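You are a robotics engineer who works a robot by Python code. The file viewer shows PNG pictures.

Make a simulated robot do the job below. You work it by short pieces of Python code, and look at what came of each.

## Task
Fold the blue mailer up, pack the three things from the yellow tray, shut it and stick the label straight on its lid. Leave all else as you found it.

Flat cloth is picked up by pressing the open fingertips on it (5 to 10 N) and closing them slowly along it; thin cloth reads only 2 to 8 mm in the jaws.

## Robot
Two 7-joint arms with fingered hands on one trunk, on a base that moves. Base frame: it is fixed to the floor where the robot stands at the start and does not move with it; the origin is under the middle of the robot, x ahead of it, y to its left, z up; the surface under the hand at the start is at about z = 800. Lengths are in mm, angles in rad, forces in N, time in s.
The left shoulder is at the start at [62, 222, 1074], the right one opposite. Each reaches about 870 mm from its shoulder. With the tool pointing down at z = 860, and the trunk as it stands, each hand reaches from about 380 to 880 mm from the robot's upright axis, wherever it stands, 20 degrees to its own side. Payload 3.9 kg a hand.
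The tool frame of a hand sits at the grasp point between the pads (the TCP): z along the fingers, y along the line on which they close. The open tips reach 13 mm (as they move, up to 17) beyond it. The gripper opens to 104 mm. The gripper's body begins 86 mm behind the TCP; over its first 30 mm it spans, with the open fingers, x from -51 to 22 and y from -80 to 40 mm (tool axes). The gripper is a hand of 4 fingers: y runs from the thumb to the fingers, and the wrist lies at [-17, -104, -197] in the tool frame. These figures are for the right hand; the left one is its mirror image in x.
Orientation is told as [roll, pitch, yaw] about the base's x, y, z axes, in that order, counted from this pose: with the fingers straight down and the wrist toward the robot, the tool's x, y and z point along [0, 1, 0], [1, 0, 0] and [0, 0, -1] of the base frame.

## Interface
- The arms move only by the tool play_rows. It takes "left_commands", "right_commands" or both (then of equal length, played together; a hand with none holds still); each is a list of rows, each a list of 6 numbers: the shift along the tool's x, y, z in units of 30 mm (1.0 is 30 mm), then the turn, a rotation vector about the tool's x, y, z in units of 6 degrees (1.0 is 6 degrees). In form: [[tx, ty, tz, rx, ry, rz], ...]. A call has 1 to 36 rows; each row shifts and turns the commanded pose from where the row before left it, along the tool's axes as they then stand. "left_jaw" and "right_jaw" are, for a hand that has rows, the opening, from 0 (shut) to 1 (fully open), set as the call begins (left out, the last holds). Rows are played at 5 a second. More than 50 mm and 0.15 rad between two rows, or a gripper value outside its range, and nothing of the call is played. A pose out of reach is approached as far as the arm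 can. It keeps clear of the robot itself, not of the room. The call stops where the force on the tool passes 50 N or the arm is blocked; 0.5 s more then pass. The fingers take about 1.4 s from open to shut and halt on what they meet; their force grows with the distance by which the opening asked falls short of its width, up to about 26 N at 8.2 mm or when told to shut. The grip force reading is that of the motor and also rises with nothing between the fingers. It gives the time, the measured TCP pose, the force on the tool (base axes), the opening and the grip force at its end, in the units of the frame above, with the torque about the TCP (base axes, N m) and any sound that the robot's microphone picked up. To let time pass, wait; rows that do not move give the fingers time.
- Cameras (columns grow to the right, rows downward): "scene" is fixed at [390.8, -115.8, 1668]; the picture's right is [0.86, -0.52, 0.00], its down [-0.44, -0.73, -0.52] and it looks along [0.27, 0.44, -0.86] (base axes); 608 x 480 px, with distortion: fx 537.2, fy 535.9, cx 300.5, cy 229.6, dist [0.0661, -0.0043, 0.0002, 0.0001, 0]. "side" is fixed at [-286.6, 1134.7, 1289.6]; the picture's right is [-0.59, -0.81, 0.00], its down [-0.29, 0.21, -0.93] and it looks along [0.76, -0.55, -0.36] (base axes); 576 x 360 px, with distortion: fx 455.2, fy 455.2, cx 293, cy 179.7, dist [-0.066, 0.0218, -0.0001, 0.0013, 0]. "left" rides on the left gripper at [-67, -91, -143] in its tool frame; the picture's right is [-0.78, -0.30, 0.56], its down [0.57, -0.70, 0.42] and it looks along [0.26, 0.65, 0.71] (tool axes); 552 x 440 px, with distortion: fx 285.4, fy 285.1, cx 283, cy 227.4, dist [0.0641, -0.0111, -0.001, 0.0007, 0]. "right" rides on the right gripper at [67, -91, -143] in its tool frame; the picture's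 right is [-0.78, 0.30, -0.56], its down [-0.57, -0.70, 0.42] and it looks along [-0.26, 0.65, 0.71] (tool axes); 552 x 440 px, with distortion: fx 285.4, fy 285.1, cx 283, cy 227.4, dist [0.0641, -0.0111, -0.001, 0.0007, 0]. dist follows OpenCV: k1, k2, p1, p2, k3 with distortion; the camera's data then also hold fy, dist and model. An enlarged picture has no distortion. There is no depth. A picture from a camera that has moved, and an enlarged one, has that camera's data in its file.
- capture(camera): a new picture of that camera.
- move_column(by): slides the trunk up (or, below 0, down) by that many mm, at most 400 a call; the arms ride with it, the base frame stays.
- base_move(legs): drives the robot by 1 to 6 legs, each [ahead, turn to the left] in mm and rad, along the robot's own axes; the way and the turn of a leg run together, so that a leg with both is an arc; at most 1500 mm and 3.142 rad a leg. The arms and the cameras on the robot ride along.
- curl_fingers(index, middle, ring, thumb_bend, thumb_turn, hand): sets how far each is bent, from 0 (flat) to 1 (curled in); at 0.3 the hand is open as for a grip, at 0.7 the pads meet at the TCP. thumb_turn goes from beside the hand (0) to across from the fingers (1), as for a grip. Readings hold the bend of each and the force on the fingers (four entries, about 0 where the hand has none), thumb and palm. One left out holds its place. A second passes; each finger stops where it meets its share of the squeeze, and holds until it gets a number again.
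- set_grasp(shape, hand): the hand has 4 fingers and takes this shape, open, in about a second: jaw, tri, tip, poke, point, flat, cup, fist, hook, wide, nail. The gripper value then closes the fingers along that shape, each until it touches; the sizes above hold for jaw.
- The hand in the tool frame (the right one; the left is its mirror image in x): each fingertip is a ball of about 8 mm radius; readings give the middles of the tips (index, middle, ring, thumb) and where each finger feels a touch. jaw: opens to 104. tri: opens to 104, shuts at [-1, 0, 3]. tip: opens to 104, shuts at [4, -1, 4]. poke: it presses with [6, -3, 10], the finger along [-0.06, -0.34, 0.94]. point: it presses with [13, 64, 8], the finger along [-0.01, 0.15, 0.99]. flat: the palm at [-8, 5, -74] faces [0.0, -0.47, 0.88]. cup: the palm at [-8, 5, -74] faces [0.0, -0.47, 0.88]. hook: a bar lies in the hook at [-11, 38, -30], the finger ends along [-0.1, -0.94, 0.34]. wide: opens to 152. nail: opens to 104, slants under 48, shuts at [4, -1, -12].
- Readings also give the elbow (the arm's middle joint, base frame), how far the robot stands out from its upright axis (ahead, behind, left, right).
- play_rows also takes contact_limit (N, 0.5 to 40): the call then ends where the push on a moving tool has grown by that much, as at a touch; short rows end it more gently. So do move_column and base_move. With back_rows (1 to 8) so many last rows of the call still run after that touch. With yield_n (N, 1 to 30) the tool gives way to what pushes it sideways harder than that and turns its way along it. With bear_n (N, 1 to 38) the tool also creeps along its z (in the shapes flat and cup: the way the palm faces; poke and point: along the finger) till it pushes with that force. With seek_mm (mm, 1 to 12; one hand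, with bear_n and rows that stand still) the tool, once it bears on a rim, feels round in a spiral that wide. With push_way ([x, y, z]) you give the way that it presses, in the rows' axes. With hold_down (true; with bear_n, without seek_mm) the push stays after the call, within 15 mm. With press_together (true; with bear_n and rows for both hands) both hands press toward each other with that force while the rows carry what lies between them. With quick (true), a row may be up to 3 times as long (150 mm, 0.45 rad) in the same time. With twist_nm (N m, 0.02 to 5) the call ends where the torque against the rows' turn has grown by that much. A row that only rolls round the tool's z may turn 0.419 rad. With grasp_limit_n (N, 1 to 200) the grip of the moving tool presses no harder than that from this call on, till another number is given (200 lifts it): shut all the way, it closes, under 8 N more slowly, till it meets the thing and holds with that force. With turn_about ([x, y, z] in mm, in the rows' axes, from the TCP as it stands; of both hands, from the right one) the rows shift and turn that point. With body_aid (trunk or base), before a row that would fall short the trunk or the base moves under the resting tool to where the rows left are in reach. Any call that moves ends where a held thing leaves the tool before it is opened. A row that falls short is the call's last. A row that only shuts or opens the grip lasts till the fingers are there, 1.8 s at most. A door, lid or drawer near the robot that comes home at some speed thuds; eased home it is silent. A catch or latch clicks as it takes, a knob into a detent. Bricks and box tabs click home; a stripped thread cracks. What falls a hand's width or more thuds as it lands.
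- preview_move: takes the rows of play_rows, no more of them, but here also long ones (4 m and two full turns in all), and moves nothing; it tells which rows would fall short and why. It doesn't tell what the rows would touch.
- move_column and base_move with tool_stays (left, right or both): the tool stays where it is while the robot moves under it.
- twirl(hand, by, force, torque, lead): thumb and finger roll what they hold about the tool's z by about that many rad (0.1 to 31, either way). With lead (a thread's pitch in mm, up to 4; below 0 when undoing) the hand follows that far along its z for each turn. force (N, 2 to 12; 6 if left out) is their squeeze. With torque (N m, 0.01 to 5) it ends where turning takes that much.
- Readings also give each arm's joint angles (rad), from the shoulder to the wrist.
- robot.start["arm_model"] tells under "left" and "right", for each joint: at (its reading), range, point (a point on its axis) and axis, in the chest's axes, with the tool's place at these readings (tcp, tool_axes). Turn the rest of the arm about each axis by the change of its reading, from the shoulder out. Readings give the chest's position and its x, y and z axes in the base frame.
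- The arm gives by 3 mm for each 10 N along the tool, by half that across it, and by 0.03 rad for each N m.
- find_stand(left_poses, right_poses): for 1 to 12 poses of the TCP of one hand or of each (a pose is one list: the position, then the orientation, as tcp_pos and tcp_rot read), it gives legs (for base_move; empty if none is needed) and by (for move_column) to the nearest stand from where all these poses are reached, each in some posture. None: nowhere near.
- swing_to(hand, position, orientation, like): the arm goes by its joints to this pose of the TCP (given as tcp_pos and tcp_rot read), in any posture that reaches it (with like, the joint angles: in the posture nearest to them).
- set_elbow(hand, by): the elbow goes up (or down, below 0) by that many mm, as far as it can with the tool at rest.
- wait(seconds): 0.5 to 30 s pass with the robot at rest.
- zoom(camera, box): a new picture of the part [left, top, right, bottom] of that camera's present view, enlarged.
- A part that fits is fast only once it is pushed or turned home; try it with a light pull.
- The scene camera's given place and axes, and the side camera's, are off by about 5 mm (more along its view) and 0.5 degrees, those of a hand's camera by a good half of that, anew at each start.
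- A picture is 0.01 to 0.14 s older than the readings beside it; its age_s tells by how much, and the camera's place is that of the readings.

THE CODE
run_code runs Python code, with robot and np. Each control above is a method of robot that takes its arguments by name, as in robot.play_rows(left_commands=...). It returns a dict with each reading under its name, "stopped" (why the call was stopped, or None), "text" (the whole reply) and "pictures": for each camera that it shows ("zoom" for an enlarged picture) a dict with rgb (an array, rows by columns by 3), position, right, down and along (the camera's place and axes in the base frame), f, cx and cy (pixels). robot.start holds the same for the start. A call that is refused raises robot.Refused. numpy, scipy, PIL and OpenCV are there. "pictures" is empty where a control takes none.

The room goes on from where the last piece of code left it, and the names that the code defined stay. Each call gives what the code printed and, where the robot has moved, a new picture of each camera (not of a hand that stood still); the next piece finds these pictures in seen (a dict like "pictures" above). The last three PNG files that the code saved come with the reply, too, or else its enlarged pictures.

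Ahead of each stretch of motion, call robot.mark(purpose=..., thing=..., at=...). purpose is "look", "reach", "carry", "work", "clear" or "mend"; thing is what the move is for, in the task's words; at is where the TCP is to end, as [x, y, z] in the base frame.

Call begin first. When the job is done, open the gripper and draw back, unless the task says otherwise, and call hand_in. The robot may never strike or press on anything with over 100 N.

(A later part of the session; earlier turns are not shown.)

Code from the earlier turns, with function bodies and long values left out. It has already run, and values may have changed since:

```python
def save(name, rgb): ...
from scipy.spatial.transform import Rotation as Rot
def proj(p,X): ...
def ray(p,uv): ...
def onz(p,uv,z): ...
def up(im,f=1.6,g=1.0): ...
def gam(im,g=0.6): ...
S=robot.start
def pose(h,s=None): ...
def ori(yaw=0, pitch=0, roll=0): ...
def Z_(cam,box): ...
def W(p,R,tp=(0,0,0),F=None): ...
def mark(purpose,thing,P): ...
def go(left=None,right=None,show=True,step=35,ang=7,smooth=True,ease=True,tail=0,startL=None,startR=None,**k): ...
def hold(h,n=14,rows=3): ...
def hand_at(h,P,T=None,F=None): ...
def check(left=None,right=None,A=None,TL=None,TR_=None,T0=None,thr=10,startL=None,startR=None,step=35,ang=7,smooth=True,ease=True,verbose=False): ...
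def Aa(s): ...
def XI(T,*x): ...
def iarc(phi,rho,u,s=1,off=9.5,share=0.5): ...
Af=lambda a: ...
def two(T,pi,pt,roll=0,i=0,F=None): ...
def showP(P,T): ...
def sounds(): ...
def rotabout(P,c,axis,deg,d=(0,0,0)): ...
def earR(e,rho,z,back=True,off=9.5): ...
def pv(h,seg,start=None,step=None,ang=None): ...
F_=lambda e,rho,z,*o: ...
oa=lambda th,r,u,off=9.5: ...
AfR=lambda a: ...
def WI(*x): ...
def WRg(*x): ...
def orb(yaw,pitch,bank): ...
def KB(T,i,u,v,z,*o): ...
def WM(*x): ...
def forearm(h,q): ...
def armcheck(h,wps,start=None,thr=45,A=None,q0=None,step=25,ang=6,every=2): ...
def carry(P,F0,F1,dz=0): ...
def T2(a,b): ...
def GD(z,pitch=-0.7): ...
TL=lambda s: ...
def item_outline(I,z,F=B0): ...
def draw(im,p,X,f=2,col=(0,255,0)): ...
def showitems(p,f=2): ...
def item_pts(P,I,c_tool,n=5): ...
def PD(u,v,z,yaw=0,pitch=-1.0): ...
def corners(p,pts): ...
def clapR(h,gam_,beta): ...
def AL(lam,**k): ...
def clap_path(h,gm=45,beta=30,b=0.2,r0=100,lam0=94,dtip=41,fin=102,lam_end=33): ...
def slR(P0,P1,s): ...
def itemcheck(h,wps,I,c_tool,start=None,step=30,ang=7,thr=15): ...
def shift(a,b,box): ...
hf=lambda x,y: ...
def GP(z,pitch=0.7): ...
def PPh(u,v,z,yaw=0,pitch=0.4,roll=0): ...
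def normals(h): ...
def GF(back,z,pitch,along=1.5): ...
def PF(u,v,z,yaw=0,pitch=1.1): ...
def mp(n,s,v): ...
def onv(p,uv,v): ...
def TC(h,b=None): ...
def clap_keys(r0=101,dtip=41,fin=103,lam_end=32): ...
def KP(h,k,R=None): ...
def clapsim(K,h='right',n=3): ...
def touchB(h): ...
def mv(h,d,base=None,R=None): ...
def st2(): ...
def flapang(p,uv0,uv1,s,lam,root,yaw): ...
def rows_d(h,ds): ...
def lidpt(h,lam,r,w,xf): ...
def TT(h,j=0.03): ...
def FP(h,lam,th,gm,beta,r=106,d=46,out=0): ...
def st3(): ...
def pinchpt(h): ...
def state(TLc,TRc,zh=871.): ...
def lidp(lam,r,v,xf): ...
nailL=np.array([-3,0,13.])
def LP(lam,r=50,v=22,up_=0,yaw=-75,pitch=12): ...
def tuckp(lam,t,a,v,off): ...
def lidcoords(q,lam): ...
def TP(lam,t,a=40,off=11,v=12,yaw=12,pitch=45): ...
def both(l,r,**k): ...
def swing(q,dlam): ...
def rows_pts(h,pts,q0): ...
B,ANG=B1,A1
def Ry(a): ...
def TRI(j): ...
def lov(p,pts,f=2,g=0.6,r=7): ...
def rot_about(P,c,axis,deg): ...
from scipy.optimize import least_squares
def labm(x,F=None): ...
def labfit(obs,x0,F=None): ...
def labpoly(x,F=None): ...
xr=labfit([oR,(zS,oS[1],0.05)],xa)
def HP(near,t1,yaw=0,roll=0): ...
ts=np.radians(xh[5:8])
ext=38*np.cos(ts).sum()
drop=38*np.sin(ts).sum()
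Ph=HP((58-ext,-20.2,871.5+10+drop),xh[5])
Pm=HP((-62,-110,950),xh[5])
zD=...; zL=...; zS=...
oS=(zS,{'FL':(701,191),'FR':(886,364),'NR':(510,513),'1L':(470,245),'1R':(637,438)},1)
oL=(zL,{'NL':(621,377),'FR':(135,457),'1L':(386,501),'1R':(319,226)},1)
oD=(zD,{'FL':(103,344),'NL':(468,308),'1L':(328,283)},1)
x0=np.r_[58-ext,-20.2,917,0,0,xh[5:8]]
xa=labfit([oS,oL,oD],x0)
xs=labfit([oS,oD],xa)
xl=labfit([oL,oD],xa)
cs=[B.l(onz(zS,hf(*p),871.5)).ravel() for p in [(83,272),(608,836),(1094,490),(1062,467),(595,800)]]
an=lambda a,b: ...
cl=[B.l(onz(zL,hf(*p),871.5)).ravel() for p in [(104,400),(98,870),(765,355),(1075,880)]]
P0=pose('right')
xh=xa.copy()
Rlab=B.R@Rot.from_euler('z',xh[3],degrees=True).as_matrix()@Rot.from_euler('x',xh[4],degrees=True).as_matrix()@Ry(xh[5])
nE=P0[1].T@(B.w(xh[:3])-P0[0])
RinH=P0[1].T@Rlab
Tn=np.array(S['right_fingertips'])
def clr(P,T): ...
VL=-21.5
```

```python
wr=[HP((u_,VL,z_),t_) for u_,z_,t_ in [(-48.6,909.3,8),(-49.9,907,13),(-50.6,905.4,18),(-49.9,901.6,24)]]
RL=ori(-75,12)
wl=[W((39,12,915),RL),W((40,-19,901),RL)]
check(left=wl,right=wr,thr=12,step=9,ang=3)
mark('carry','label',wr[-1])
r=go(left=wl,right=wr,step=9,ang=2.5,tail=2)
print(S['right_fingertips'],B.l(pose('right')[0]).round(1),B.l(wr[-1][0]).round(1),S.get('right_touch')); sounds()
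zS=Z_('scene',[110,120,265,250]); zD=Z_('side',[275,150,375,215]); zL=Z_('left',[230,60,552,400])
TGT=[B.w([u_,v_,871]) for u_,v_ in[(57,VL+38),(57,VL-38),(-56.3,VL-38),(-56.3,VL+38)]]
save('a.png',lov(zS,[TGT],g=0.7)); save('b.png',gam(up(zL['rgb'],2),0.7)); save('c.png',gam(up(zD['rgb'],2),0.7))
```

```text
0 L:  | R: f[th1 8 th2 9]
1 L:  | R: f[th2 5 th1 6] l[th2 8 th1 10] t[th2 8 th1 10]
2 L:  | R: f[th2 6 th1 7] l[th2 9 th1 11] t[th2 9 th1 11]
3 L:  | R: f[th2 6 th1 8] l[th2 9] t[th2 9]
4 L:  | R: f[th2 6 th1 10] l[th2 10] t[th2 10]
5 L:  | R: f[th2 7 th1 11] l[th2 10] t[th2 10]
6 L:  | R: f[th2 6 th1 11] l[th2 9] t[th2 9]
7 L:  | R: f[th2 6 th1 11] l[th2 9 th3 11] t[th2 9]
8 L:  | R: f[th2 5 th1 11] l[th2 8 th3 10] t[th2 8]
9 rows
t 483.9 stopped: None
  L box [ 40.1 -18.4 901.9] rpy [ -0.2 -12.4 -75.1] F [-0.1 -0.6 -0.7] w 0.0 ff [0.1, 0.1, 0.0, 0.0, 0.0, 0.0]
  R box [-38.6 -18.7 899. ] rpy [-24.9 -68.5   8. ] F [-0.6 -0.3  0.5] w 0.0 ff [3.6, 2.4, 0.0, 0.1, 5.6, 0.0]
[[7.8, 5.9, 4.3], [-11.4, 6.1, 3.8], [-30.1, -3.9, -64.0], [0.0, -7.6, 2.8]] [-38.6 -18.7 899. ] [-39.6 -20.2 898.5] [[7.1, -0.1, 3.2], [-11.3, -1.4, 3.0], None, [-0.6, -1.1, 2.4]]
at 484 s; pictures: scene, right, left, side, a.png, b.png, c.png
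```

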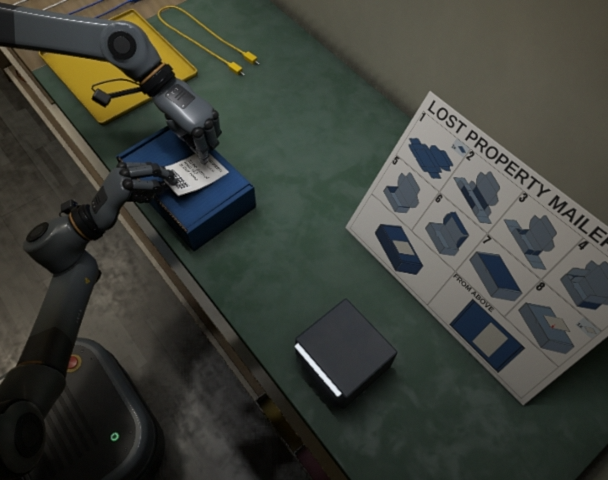

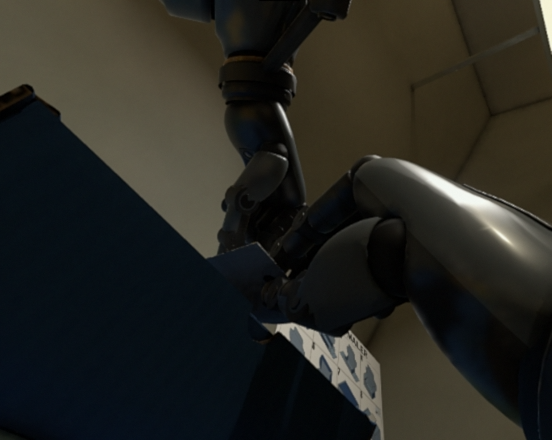

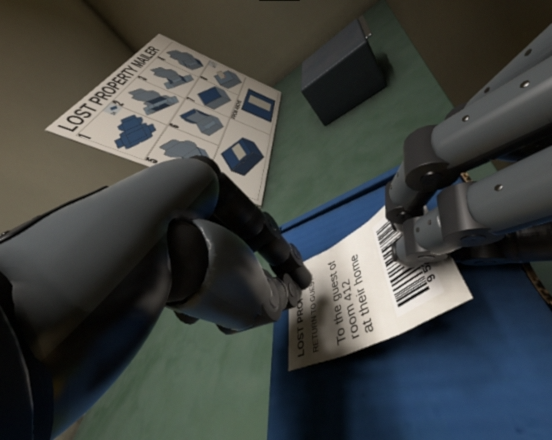

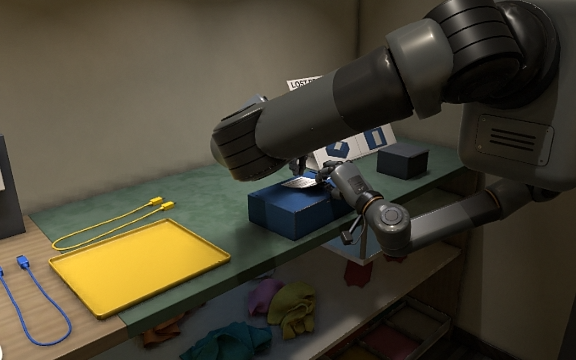

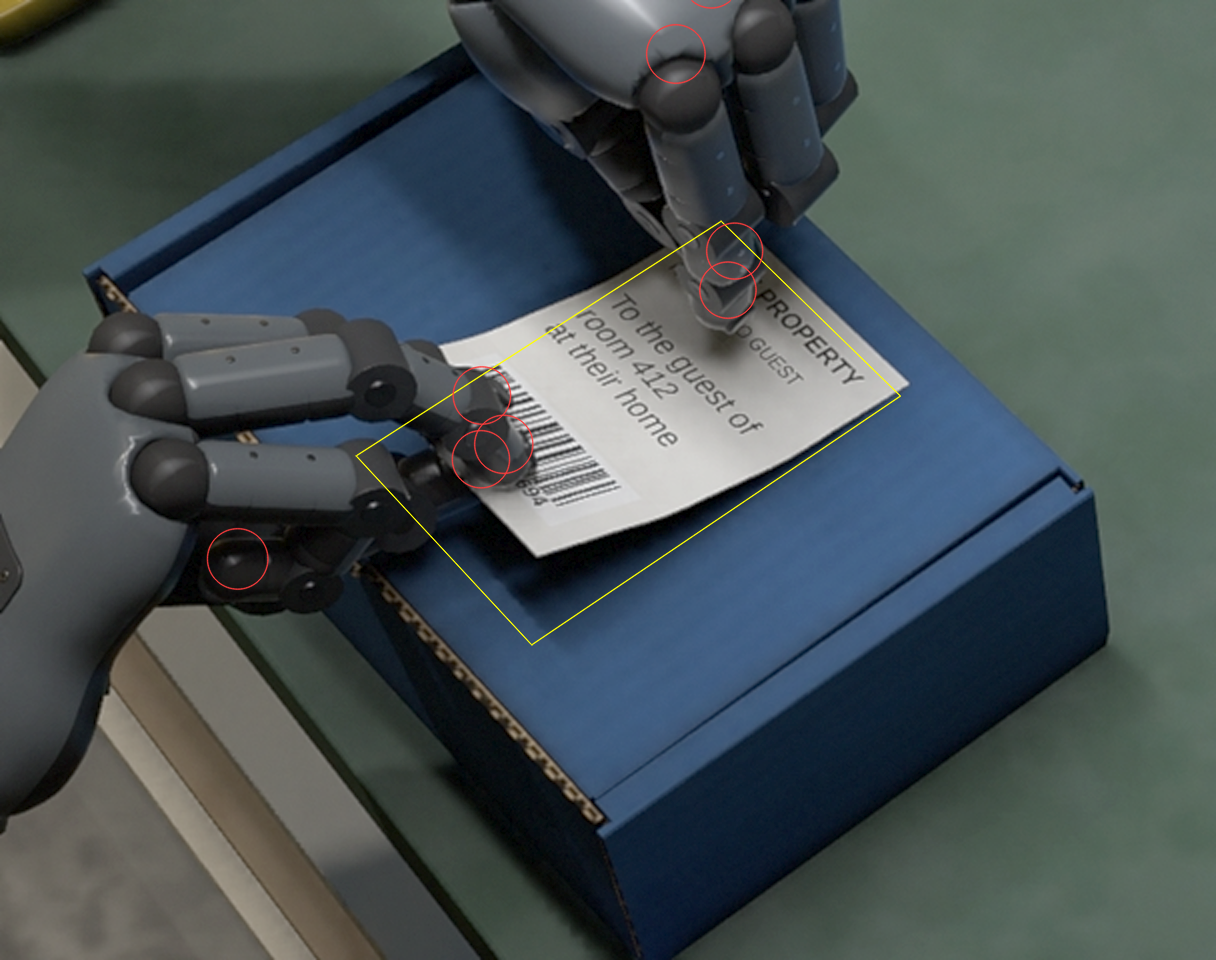

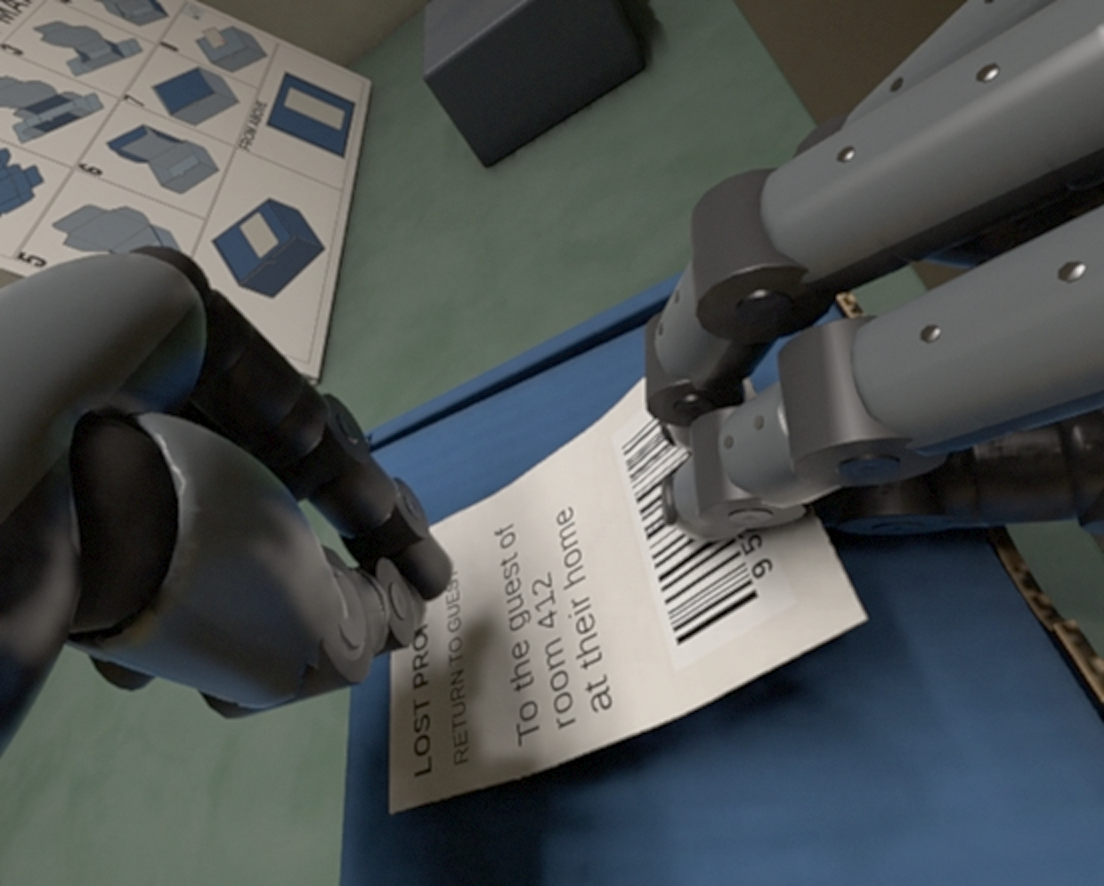

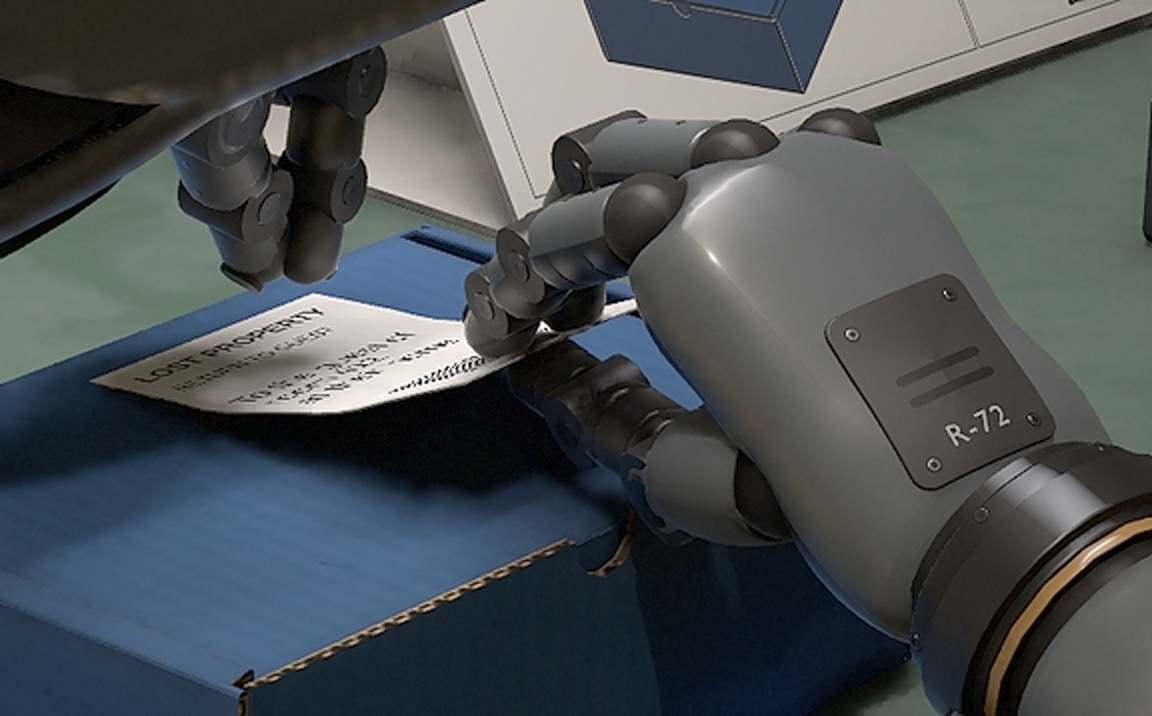

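```python
oS=(zS,{'FR':(909,382),'NR':(537,557)},1)
oL=(zL,{'NL':(868,620),'FL':(390,813)},1)
oD=(zD,{'FL':(90,381),'FR':(313,294)},1)
x0=np.r_[-49,-20.2,902,0,0,30,20,2]
def labfit2(obs,x0):
    def res(x):
        P=labm(x); r=[]
        for p,d,w in obs:
            for k,uv in d.items():
                c,v=ray(p,hf(*uv)); v=v[0]; e=(P[k]-c); e=e-v*(e@v); r+=list(w*e)
        return np.r_[r,0.03*(x[5:8]-x0[5:8])]
    s=least_squares(res,x0); print('fit',s.x.round(2),'rms %.2f'%np.sqrt(np.mean(s.fun**2))); return s.x
xa=labfit2([oS,oL,oD],x0); print({k:B.l(v).round(1) for k,v in labm(xa).items()})
for nm,z_,ps in [('L label',zL,[(390,813),(390,660)]),('L lid',zL,[(342,880),(352,700)]),('S label',zS,[(909,382),(775,257)]),('S lid',zS,[(1062,467),(812,225)]),('D label',zD,[(90,381),(313,294)]),('D lid',zD,[(0,383),(400,236)])]:
    q=[B.l(onz(z_,hf(*p),871.5)).ravel() for p in ps]; print(nm,np.round(q,1).tolist(),round((an(q[0],q[1])+360)%180-90,2))
```

```text
fit [-48.52 -20.53 897.93   0.83  -0.57  23.69  15.97   2.18] rms 0.44
{'NL': array([-49.1,  17.5, 897.6]), 'NR': array([-48. , -58.5, 898.3]), '1L': array([-14.5,  17.8, 882.4]), '1R': array([-13.4, -58.2, 883.1]), '2L': array([ 21.8,  18.2, 872. ]), '2R': array([ 22.9, -57.8, 872.7]), 'FL': array([ 59.6,  18.8, 870.5]), 'FR': array([ 60.7, -57.2, 871.3])}
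L label [[58.9, 20.2, 871.5], [59.8, -18.5, 871.5]] 1.31
L lid [[72.3, 32.4, 871.5], [72.3, -10.5, 871.5]] -0.03
S label [[61.1, -58.0, 871.5], [60.1, -3.0, 871.5]] 1.09
S lid [[73.4, -104.4, 871.5], [73.7, -0.9, 871.5]] -0.16
D label [[58.6, 18.6, 871.5], [59.4, -56.5, 871.5]] 0.65
D lid [[72.4, 33.3, 871.5], [70.9, -100.4, 871.5]] -0.63
at 484 s; pictures: none, as the robot has not moved
```

```python
P0=pose('right'); cN=B.w(xa[:3])
Pn=rot_about(P0,cN,[0,0,1],-1.25); Pn=(Pn[0]+B.R@np.array([-2.8,-0.5,0.3]),Pn[1])
mark('carry','label',Pn)
r=go(right=[Pn],left=[W((39,-19.5,895),RL)],step=3,ang=1,tail=2)
print(B.l(pose('right')[0]).round(1),B.l(Pn[0]).round(1),np.degrees(Rot.from_matrix(pose('right')[1]@P0[1].T).as_rotvec()).round(2)); sounds()
zS=Z_('scene',[110,120,265,250]); zD=Z_('side',[275,150,375,215]); zL=Z_('left',[230,200,500,430])
save('a.png',lov(zS,[TGT],g=0.7)); save('b.png',gam(up(zL['rgb'],2),0.7)); save('c.png',gam(up(zD['rgb'],2),0.7))
```

```text
t 485.2 stopped: None
  L box [ 38.8 -19.4 894.6] rpy [ -0.1 -11.6 -75.2] F [-0.4 -0.7 -0.5] w 0.0 ff [0.0, 0.0, 0.0, 0.1, 0.0, 0.0]
  R box [-43.1 -20.6 899.7] rpy [-24.8 -68.6   6.4] F [-0.5  0.1  0.2] w 0.0 ff [3.4, 2.6, 0.1, 0.1, 5.5, 0.0]
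[-43.1 -20.6 899.7] [-41.4 -19.5 899.3] [ 0.06 -0.04 -1.44]
at 485 s; pictures: scene, right, left, side, a.png, b.png, c.png
```

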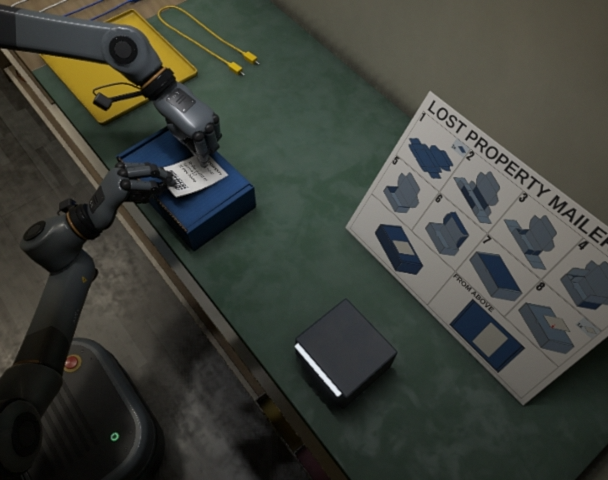

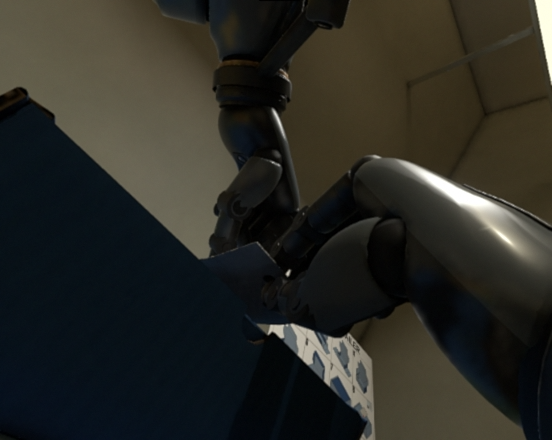

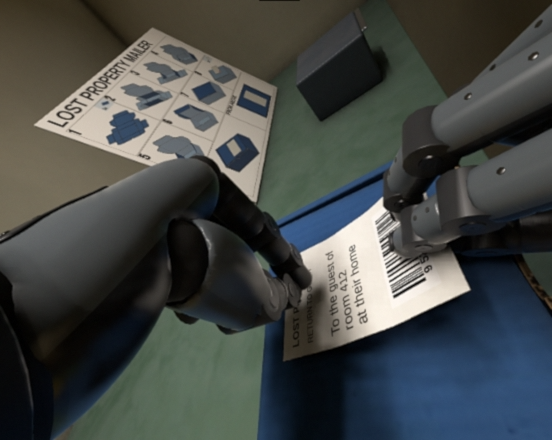

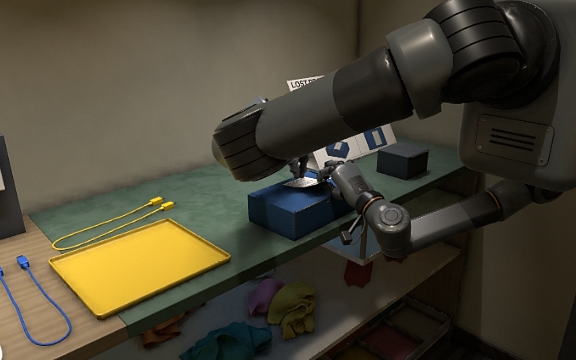

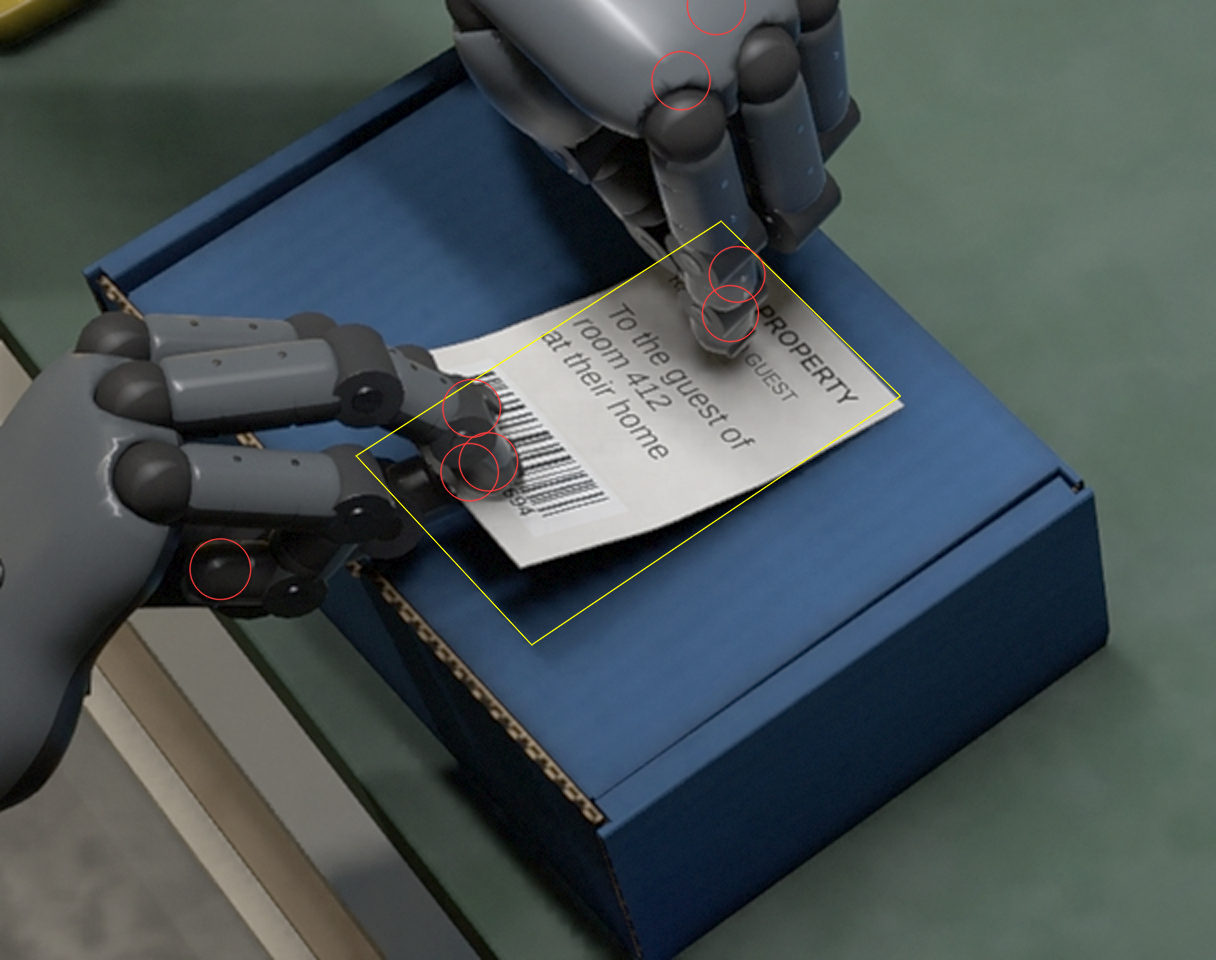

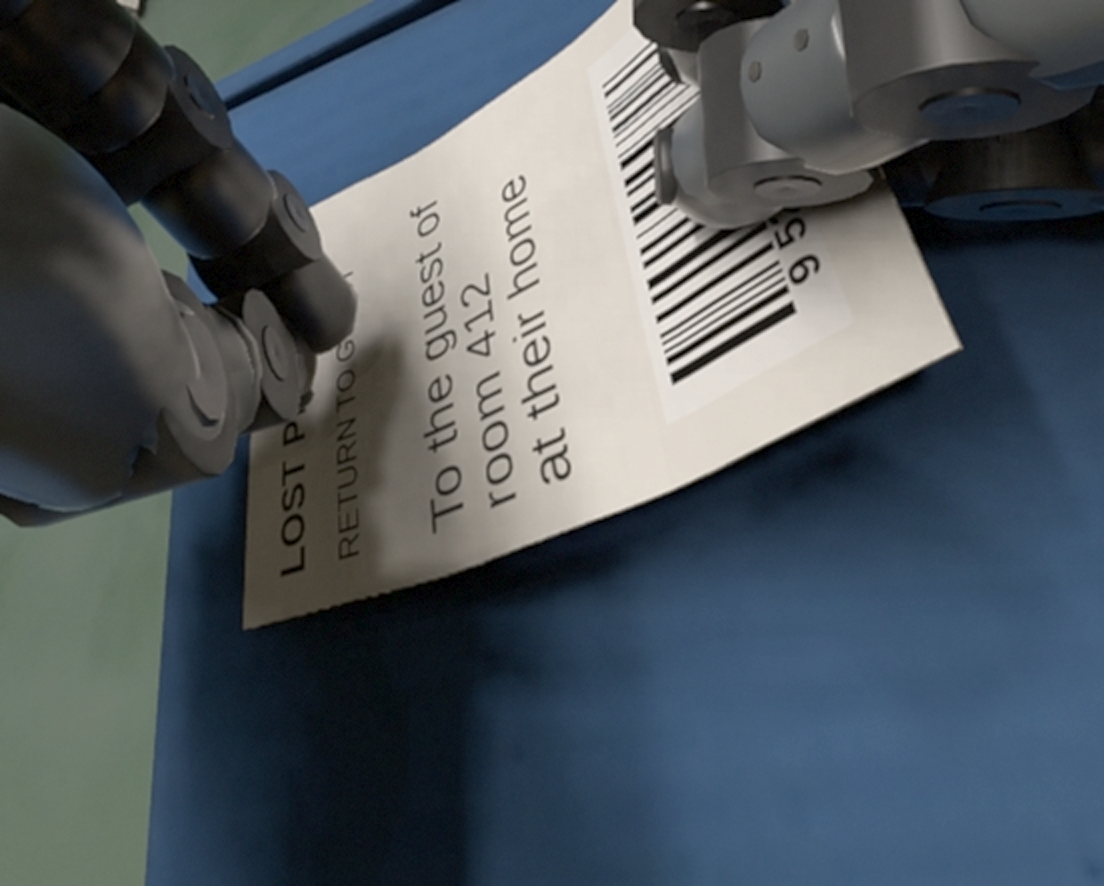

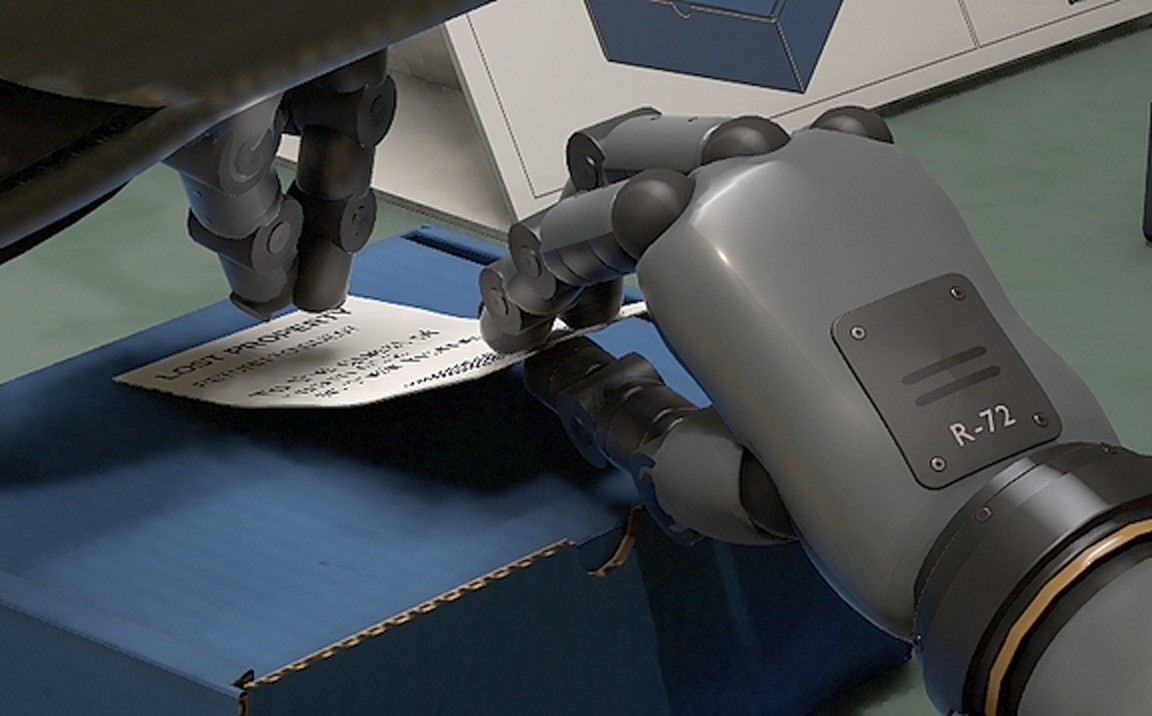

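```python
for nm,z_,ps in [('L label',zL,[(243,630),(249,440)]),('L lid',zL,[(145,880),(172,495)]),('S label',zS,[(903,405),(778,284)]),('S lid',zS,[(1062,467),(822,234)]),('D label',zD,[(112,379),(350,296)]),('D lid',zD,[(0,383),(400,236)])]:
    q=[B.l(onz(z_,hf(*p),871.5)).ravel() for p in ps]; print(nm,np.round(q,1).tolist(),round((an(q[0],q[1])+360)%180-90,2))
oS=(zS,{'FR':(903,405),'NR':(520,567)},1); oL=(zL,{'NL':(962,348),'FL':(243,630)},1); oD=(zD,{'FL':(112,379),'FR':(350,296)},1)
xa=labfit2([oS,oL,oD],xa); print({k:B.l(v).round(1) for k,v in labm(xa).items()})
```

```text
L label [[57.7, 14.6, 871.5], [57.4, -17.3, 871.5]] -0.65
L lid [[74.5, 46.0, 871.5], [74.5, -11.6, 871.5]] -0.02
S label [[55.5, -62.7, 871.5], [55.3, -10.6, 871.5]] 0.23
S lid [[73.4, -104.4, 871.5], [73.8, -5.0, 871.5]] -0.24
D label [[55.8, 14.4, 871.5], [52.2, -61.5, 871.5]] -2.72
D lid [[72.4, 33.3, 871.5], [70.9, -100.4, 871.5]] -0.63
fit [-52.13 -21.52 900.63  -1.6    0.06  23.79  17.08   5.08] rms 0.49
{'NL': array([-51.1,  16.5, 900.7]), 'NR': array([-53.2, -59.5, 900.6]), '1L': array([-16.5,  15.5, 885.4]), '1R': array([-18.6, -60.5, 885.4]), '2L': array([ 19.6,  14.5, 874.3]), '2R': array([ 17.4, -61.4, 874.3]), 'FL': array([ 57.2,  13.5, 871. ]), 'FR': array([ 55. , -62.5, 870.9])}
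at 485 s; pictures: none, as the robot has not moved
```

```python
from scipy.ndimage import map_coordinates, gaussian_filter
def edgefit(z_,p,q,zz=871.5,w=7,n=25,ch=None):
    im=z_['rgb'].astype(float); im=gaussian_filter(im[...,0] if ch is None else im@np.array(ch,float),0.8)
    p=np.array(hf(*p)); q=np.array(hf(*q)); t=(q-p)/np.linalg.norm(q-p); nn=np.array([-t[1],t[0]]); s=np.arange(-w/2,w/2+.01,0.1); pts=[]
    for f_ in np.linspace(0.06,0.94,n):
        X=p+(q-p)*f_+s[:,None]*nn; v=map_coordinates(im,[X[:,1],X[:,0]],order=3); g=np.abs(np.gradient(v)); g=np.maximum(g-0.5*g.max(),0)
        pts.append(B.l(onz(z_,(X*g[:,None]).sum(0)/g.sum(),zz)).ravel()[:2])
    pts=np.array(pts); c=pts.mean(0); U,s_,Vt=np.linalg.svd(pts-c); a_=(np.degrees(np.arctan2(Vt[0,1],Vt[0,0]))+45)%90-45
    return c.round(1),round(a_,2),round(s_[1]/np.sqrt(n),2)
print('L label',edgefit(zL,(243,630),(249,440))); print('L lid',edgefit(zL,(145,880),(172,495),ch=(0,1,-1)))
print('S label',edgefit(zS,(903,405),(778,284))); print('S lid',edgefit(zS,(1062,467),(822,234),ch=(0,1,-1)))
oD=(zD,{'FL':(112,379)},1); xa=labfit2([oS,oL,oD],xa); print({k:B.l(v).round(1) for k,v in labm(xa).items()})
```

```text
L label (array([57.5, -0.7]), np.float64(-1.21), np.float64(0.03))
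L lid (array([74.6, 19.4]), np.float64(-0.02), np.float64(0.03))
S label (array([ 56.3, -36.6]), np.float64(-1.49), np.float64(0.03))
S lid (array([ 74.6, -55.2]), np.float64(0.24), np.float64(0.04))
fit [-52.14 -21.7  900.55  -1.23  -0.16  21.84  16.56   7.11] rms 0.30
{'NL': array([-51.3,  16.3, 900.4]), 'NR': array([-53. , -59.7, 900.7]), '1L': array([-16.3,  15.5, 886.4]), '1R': array([-17.9, -60.5, 886.6]), '2L': array([ 19.9,  14.7, 875.6]), '2R': array([ 18.3, -61.3, 875.8]), 'FL': array([ 57.4,  13.9, 871. ]), 'FR': array([ 55.8, -62.1, 871.2])}
at 485 s; pictures: none, as the robot has not moved
```

```python
P0=pose('right'); cN=B.w(xa[:3])
Pn=rot_about(P0,cN,[0,0,1],1.15); Pn=(Pn[0]+B.R@np.array([0.2,0,-0.3]),Pn[1])
mark('carry','label',Pn)
r=go(right=[Pn],step=3,ang=1,tail=2)
print(B.l(pose('right')[0]).round(1),B.l(Pn[0]).round(1),np.degrees(Rot.from_matrix(pose('right')[1]@P0[1].T).as_rotvec()).round(2)); sounds()
zS=Z_('scene',[110,120,265,250]); zL=Z_('left',[230,200,500,430])
def ef2(z_,P,Q,w=24,**k):
    f=lambda X:tuple((np.ravel(proj(z_,B.w(X)))+.5)*2-.5)
    c,a_,e=edgefit(z_,f(P),f(Q),w=w,**k); return c,a_,e
print('L label',ef2(zL,[57.5,12,871.5],[57.5,-12,871.5],w=30)); print('L lid',edgefit(zL,(145,880),(172,495),ch=(0,1,-1)))
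print('S label',ef2(zS,[57,-57,871.5],[57,-14,871.5],w=10)); print('S lid',edgefit(zS,(1062,467),(822,234),ch=(0,1,-1)))
save('a.png',lov(zS,[TGT],g=0.7)); save('b.png',gam(up(zL['rgb'],2),0.7))
```

```text
t 486.1 stopped: None
  L box [ 38.8 -19.4 894.7] rpy [ -0.1 -11.6 -75.2] F [ 0.2 -0.  -0.3] w 0.0 ff [0.0, 0.0, 0.0, 0.1, 0.0, 0.0]
  R box [-43.2 -21.  899.4] rpy [-24.6 -68.6   7.6] F [ 0.2 -0.4  0.6] w 0.0 ff [3.5, 2.7, 0.1, 0.0, 5.6, 0.0]
[-43.2 -21.  899.4] [-42.9 -20.5 899.4] [0.06 0.02 1.31]
L label (array([57.3,  0.4]), np.float64(0.11), np.float64(0.03))
L lid (array([74.7, 19.4]), np.float64(0.02), np.float64(0.03))
S label (array([ 56.5, -35.8]), np.float64(-0.33), np.float64(0.02))
S lid (array([ 74.6, -55.2]), np.float64(0.22), np.float64(0.04))
at 486 s; pictures: scene, side, a.png, b.png
```

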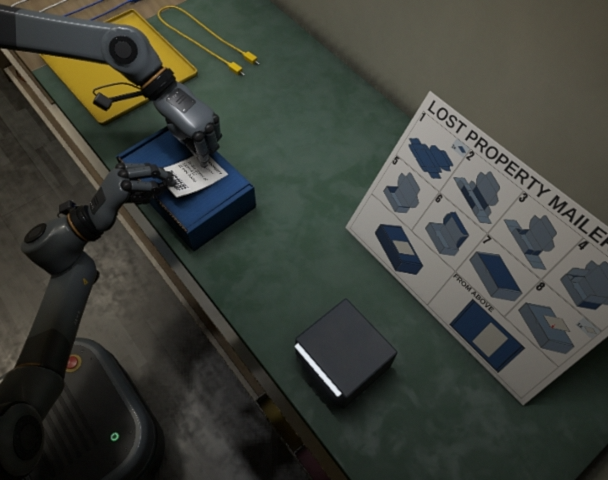

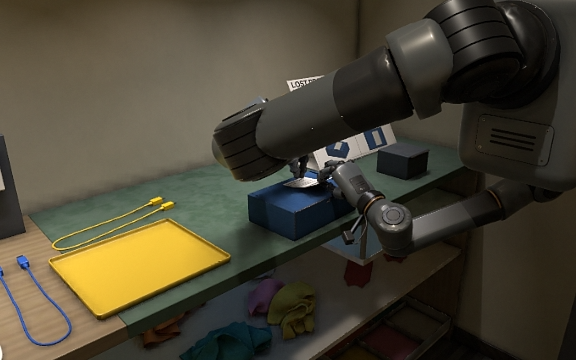

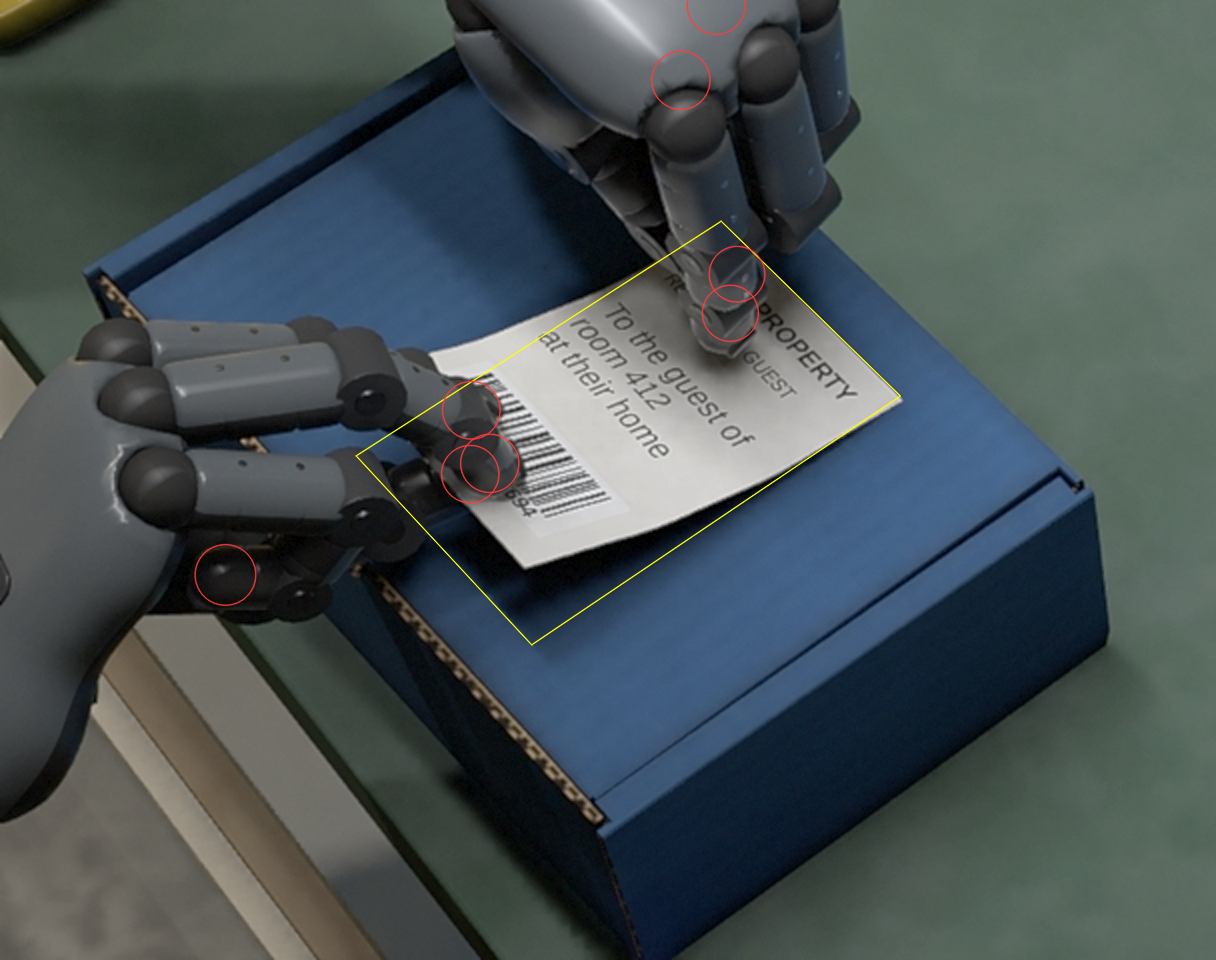

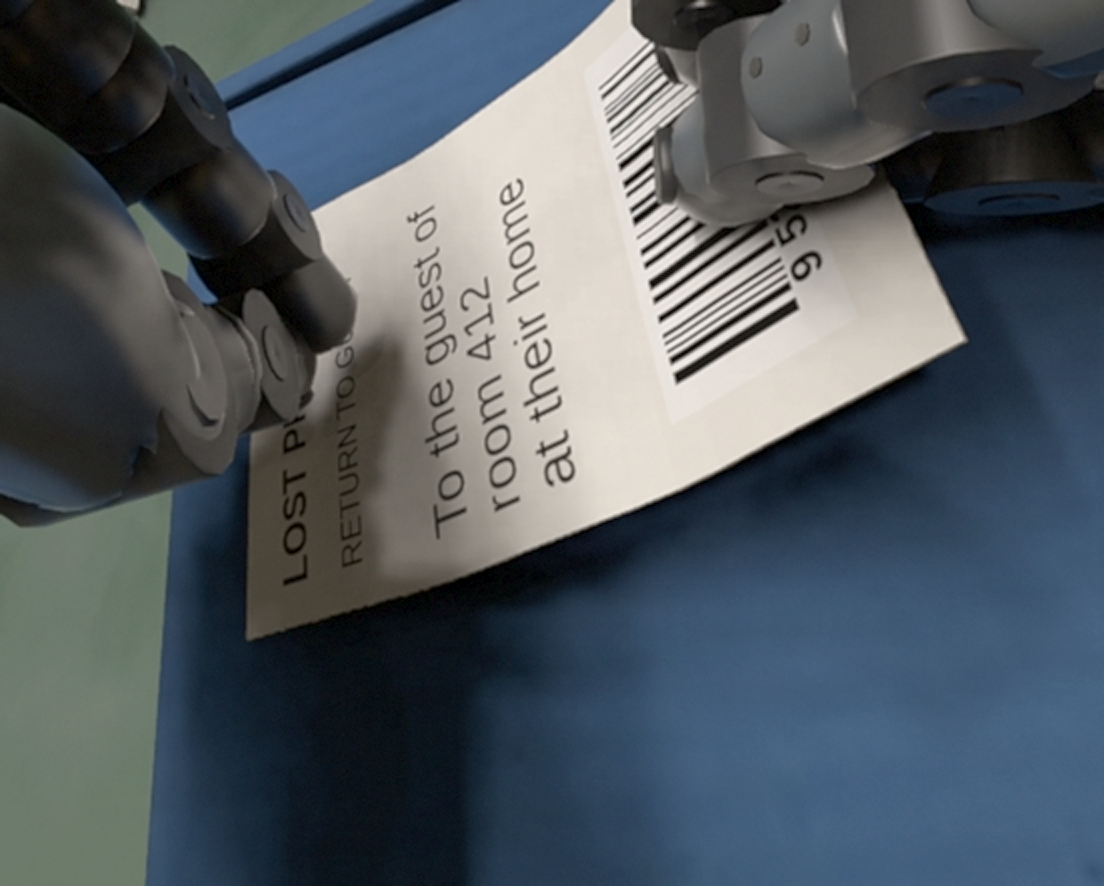

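```python
Pp=W((38.8,-19.6,882.6),RL)
mark('work','label',Pp)
r=go(left=[Pp],step=6,contact_limit=6)
r=hold('left',8,rows=4)
print(S.get('left_touch'),S['left_fingertips']); sounds()
zS=Z_('scene',[110,120,265,250]); zD=Z_('side',[275,150,375,215]); zL=Z_('left',[230,200,500,430])
print('S label',ef2(zS,[57,-57,871.5],[57,-28,871.5],w=10)); print('S lid',edgefit(zS,(1062,467),(850,261),ch=(0,1,-1)))
save('a.png',lov(zS,[TGT],g=0.7)); save('b.png',gam(up(zL['rgb'],2),0.7)); save('c.png',gam(up(zD['rgb'],2),0.7))
```

```text
t 487.5 stopped: None
  L box [ 38.3 -19.1 883.2] rpy [  0.2 -12.  -74.6] F [ 0.5 -0.1  1.3] w 0.0 ff [0.0, 0.0, 0.0, 0.1, 0.0, 0.0]
  R box [-43.2 -21.  899.4] rpy [-24.6 -68.6   7.6] F [-0.2  0.  -0.7] w 0.0 ff [3.4, 2.8, 0.0, 0.0, 5.6, 0.0]
t 488.4 stopped: None
  L box [ 38.2 -18.9 882.9] rpy [  0.2 -12.1 -74.6] F [-0.1  1.6  6.5] w 0.0 ff [0.1, 0.1, 0.0, 0.1, 0.0, 0.0]
  R box [-43.3 -21.  899.5] rpy [-24.7 -68.5   7.6] F [ 1.8 -0.1 -0.8] w 0.0 ff [3.1, 2.8, 0.0, 0.0, 5.7, 0.1]
None [[-6.8, 3.2, 3.5], [10.4, -2.0, -58.1], [30.0, -4.4, -64.8], [3.1, -1.9, 1.0]]
S label (array([ 54.8, -43.1]), np.float64(0.59), np.float64(0.02))
S lid (array([ 74.6, -61. ]), np.float64(0.25), np.float64(0.04))
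at 488 s; pictures: scene, left, side, a.png, b.png, c.png
```

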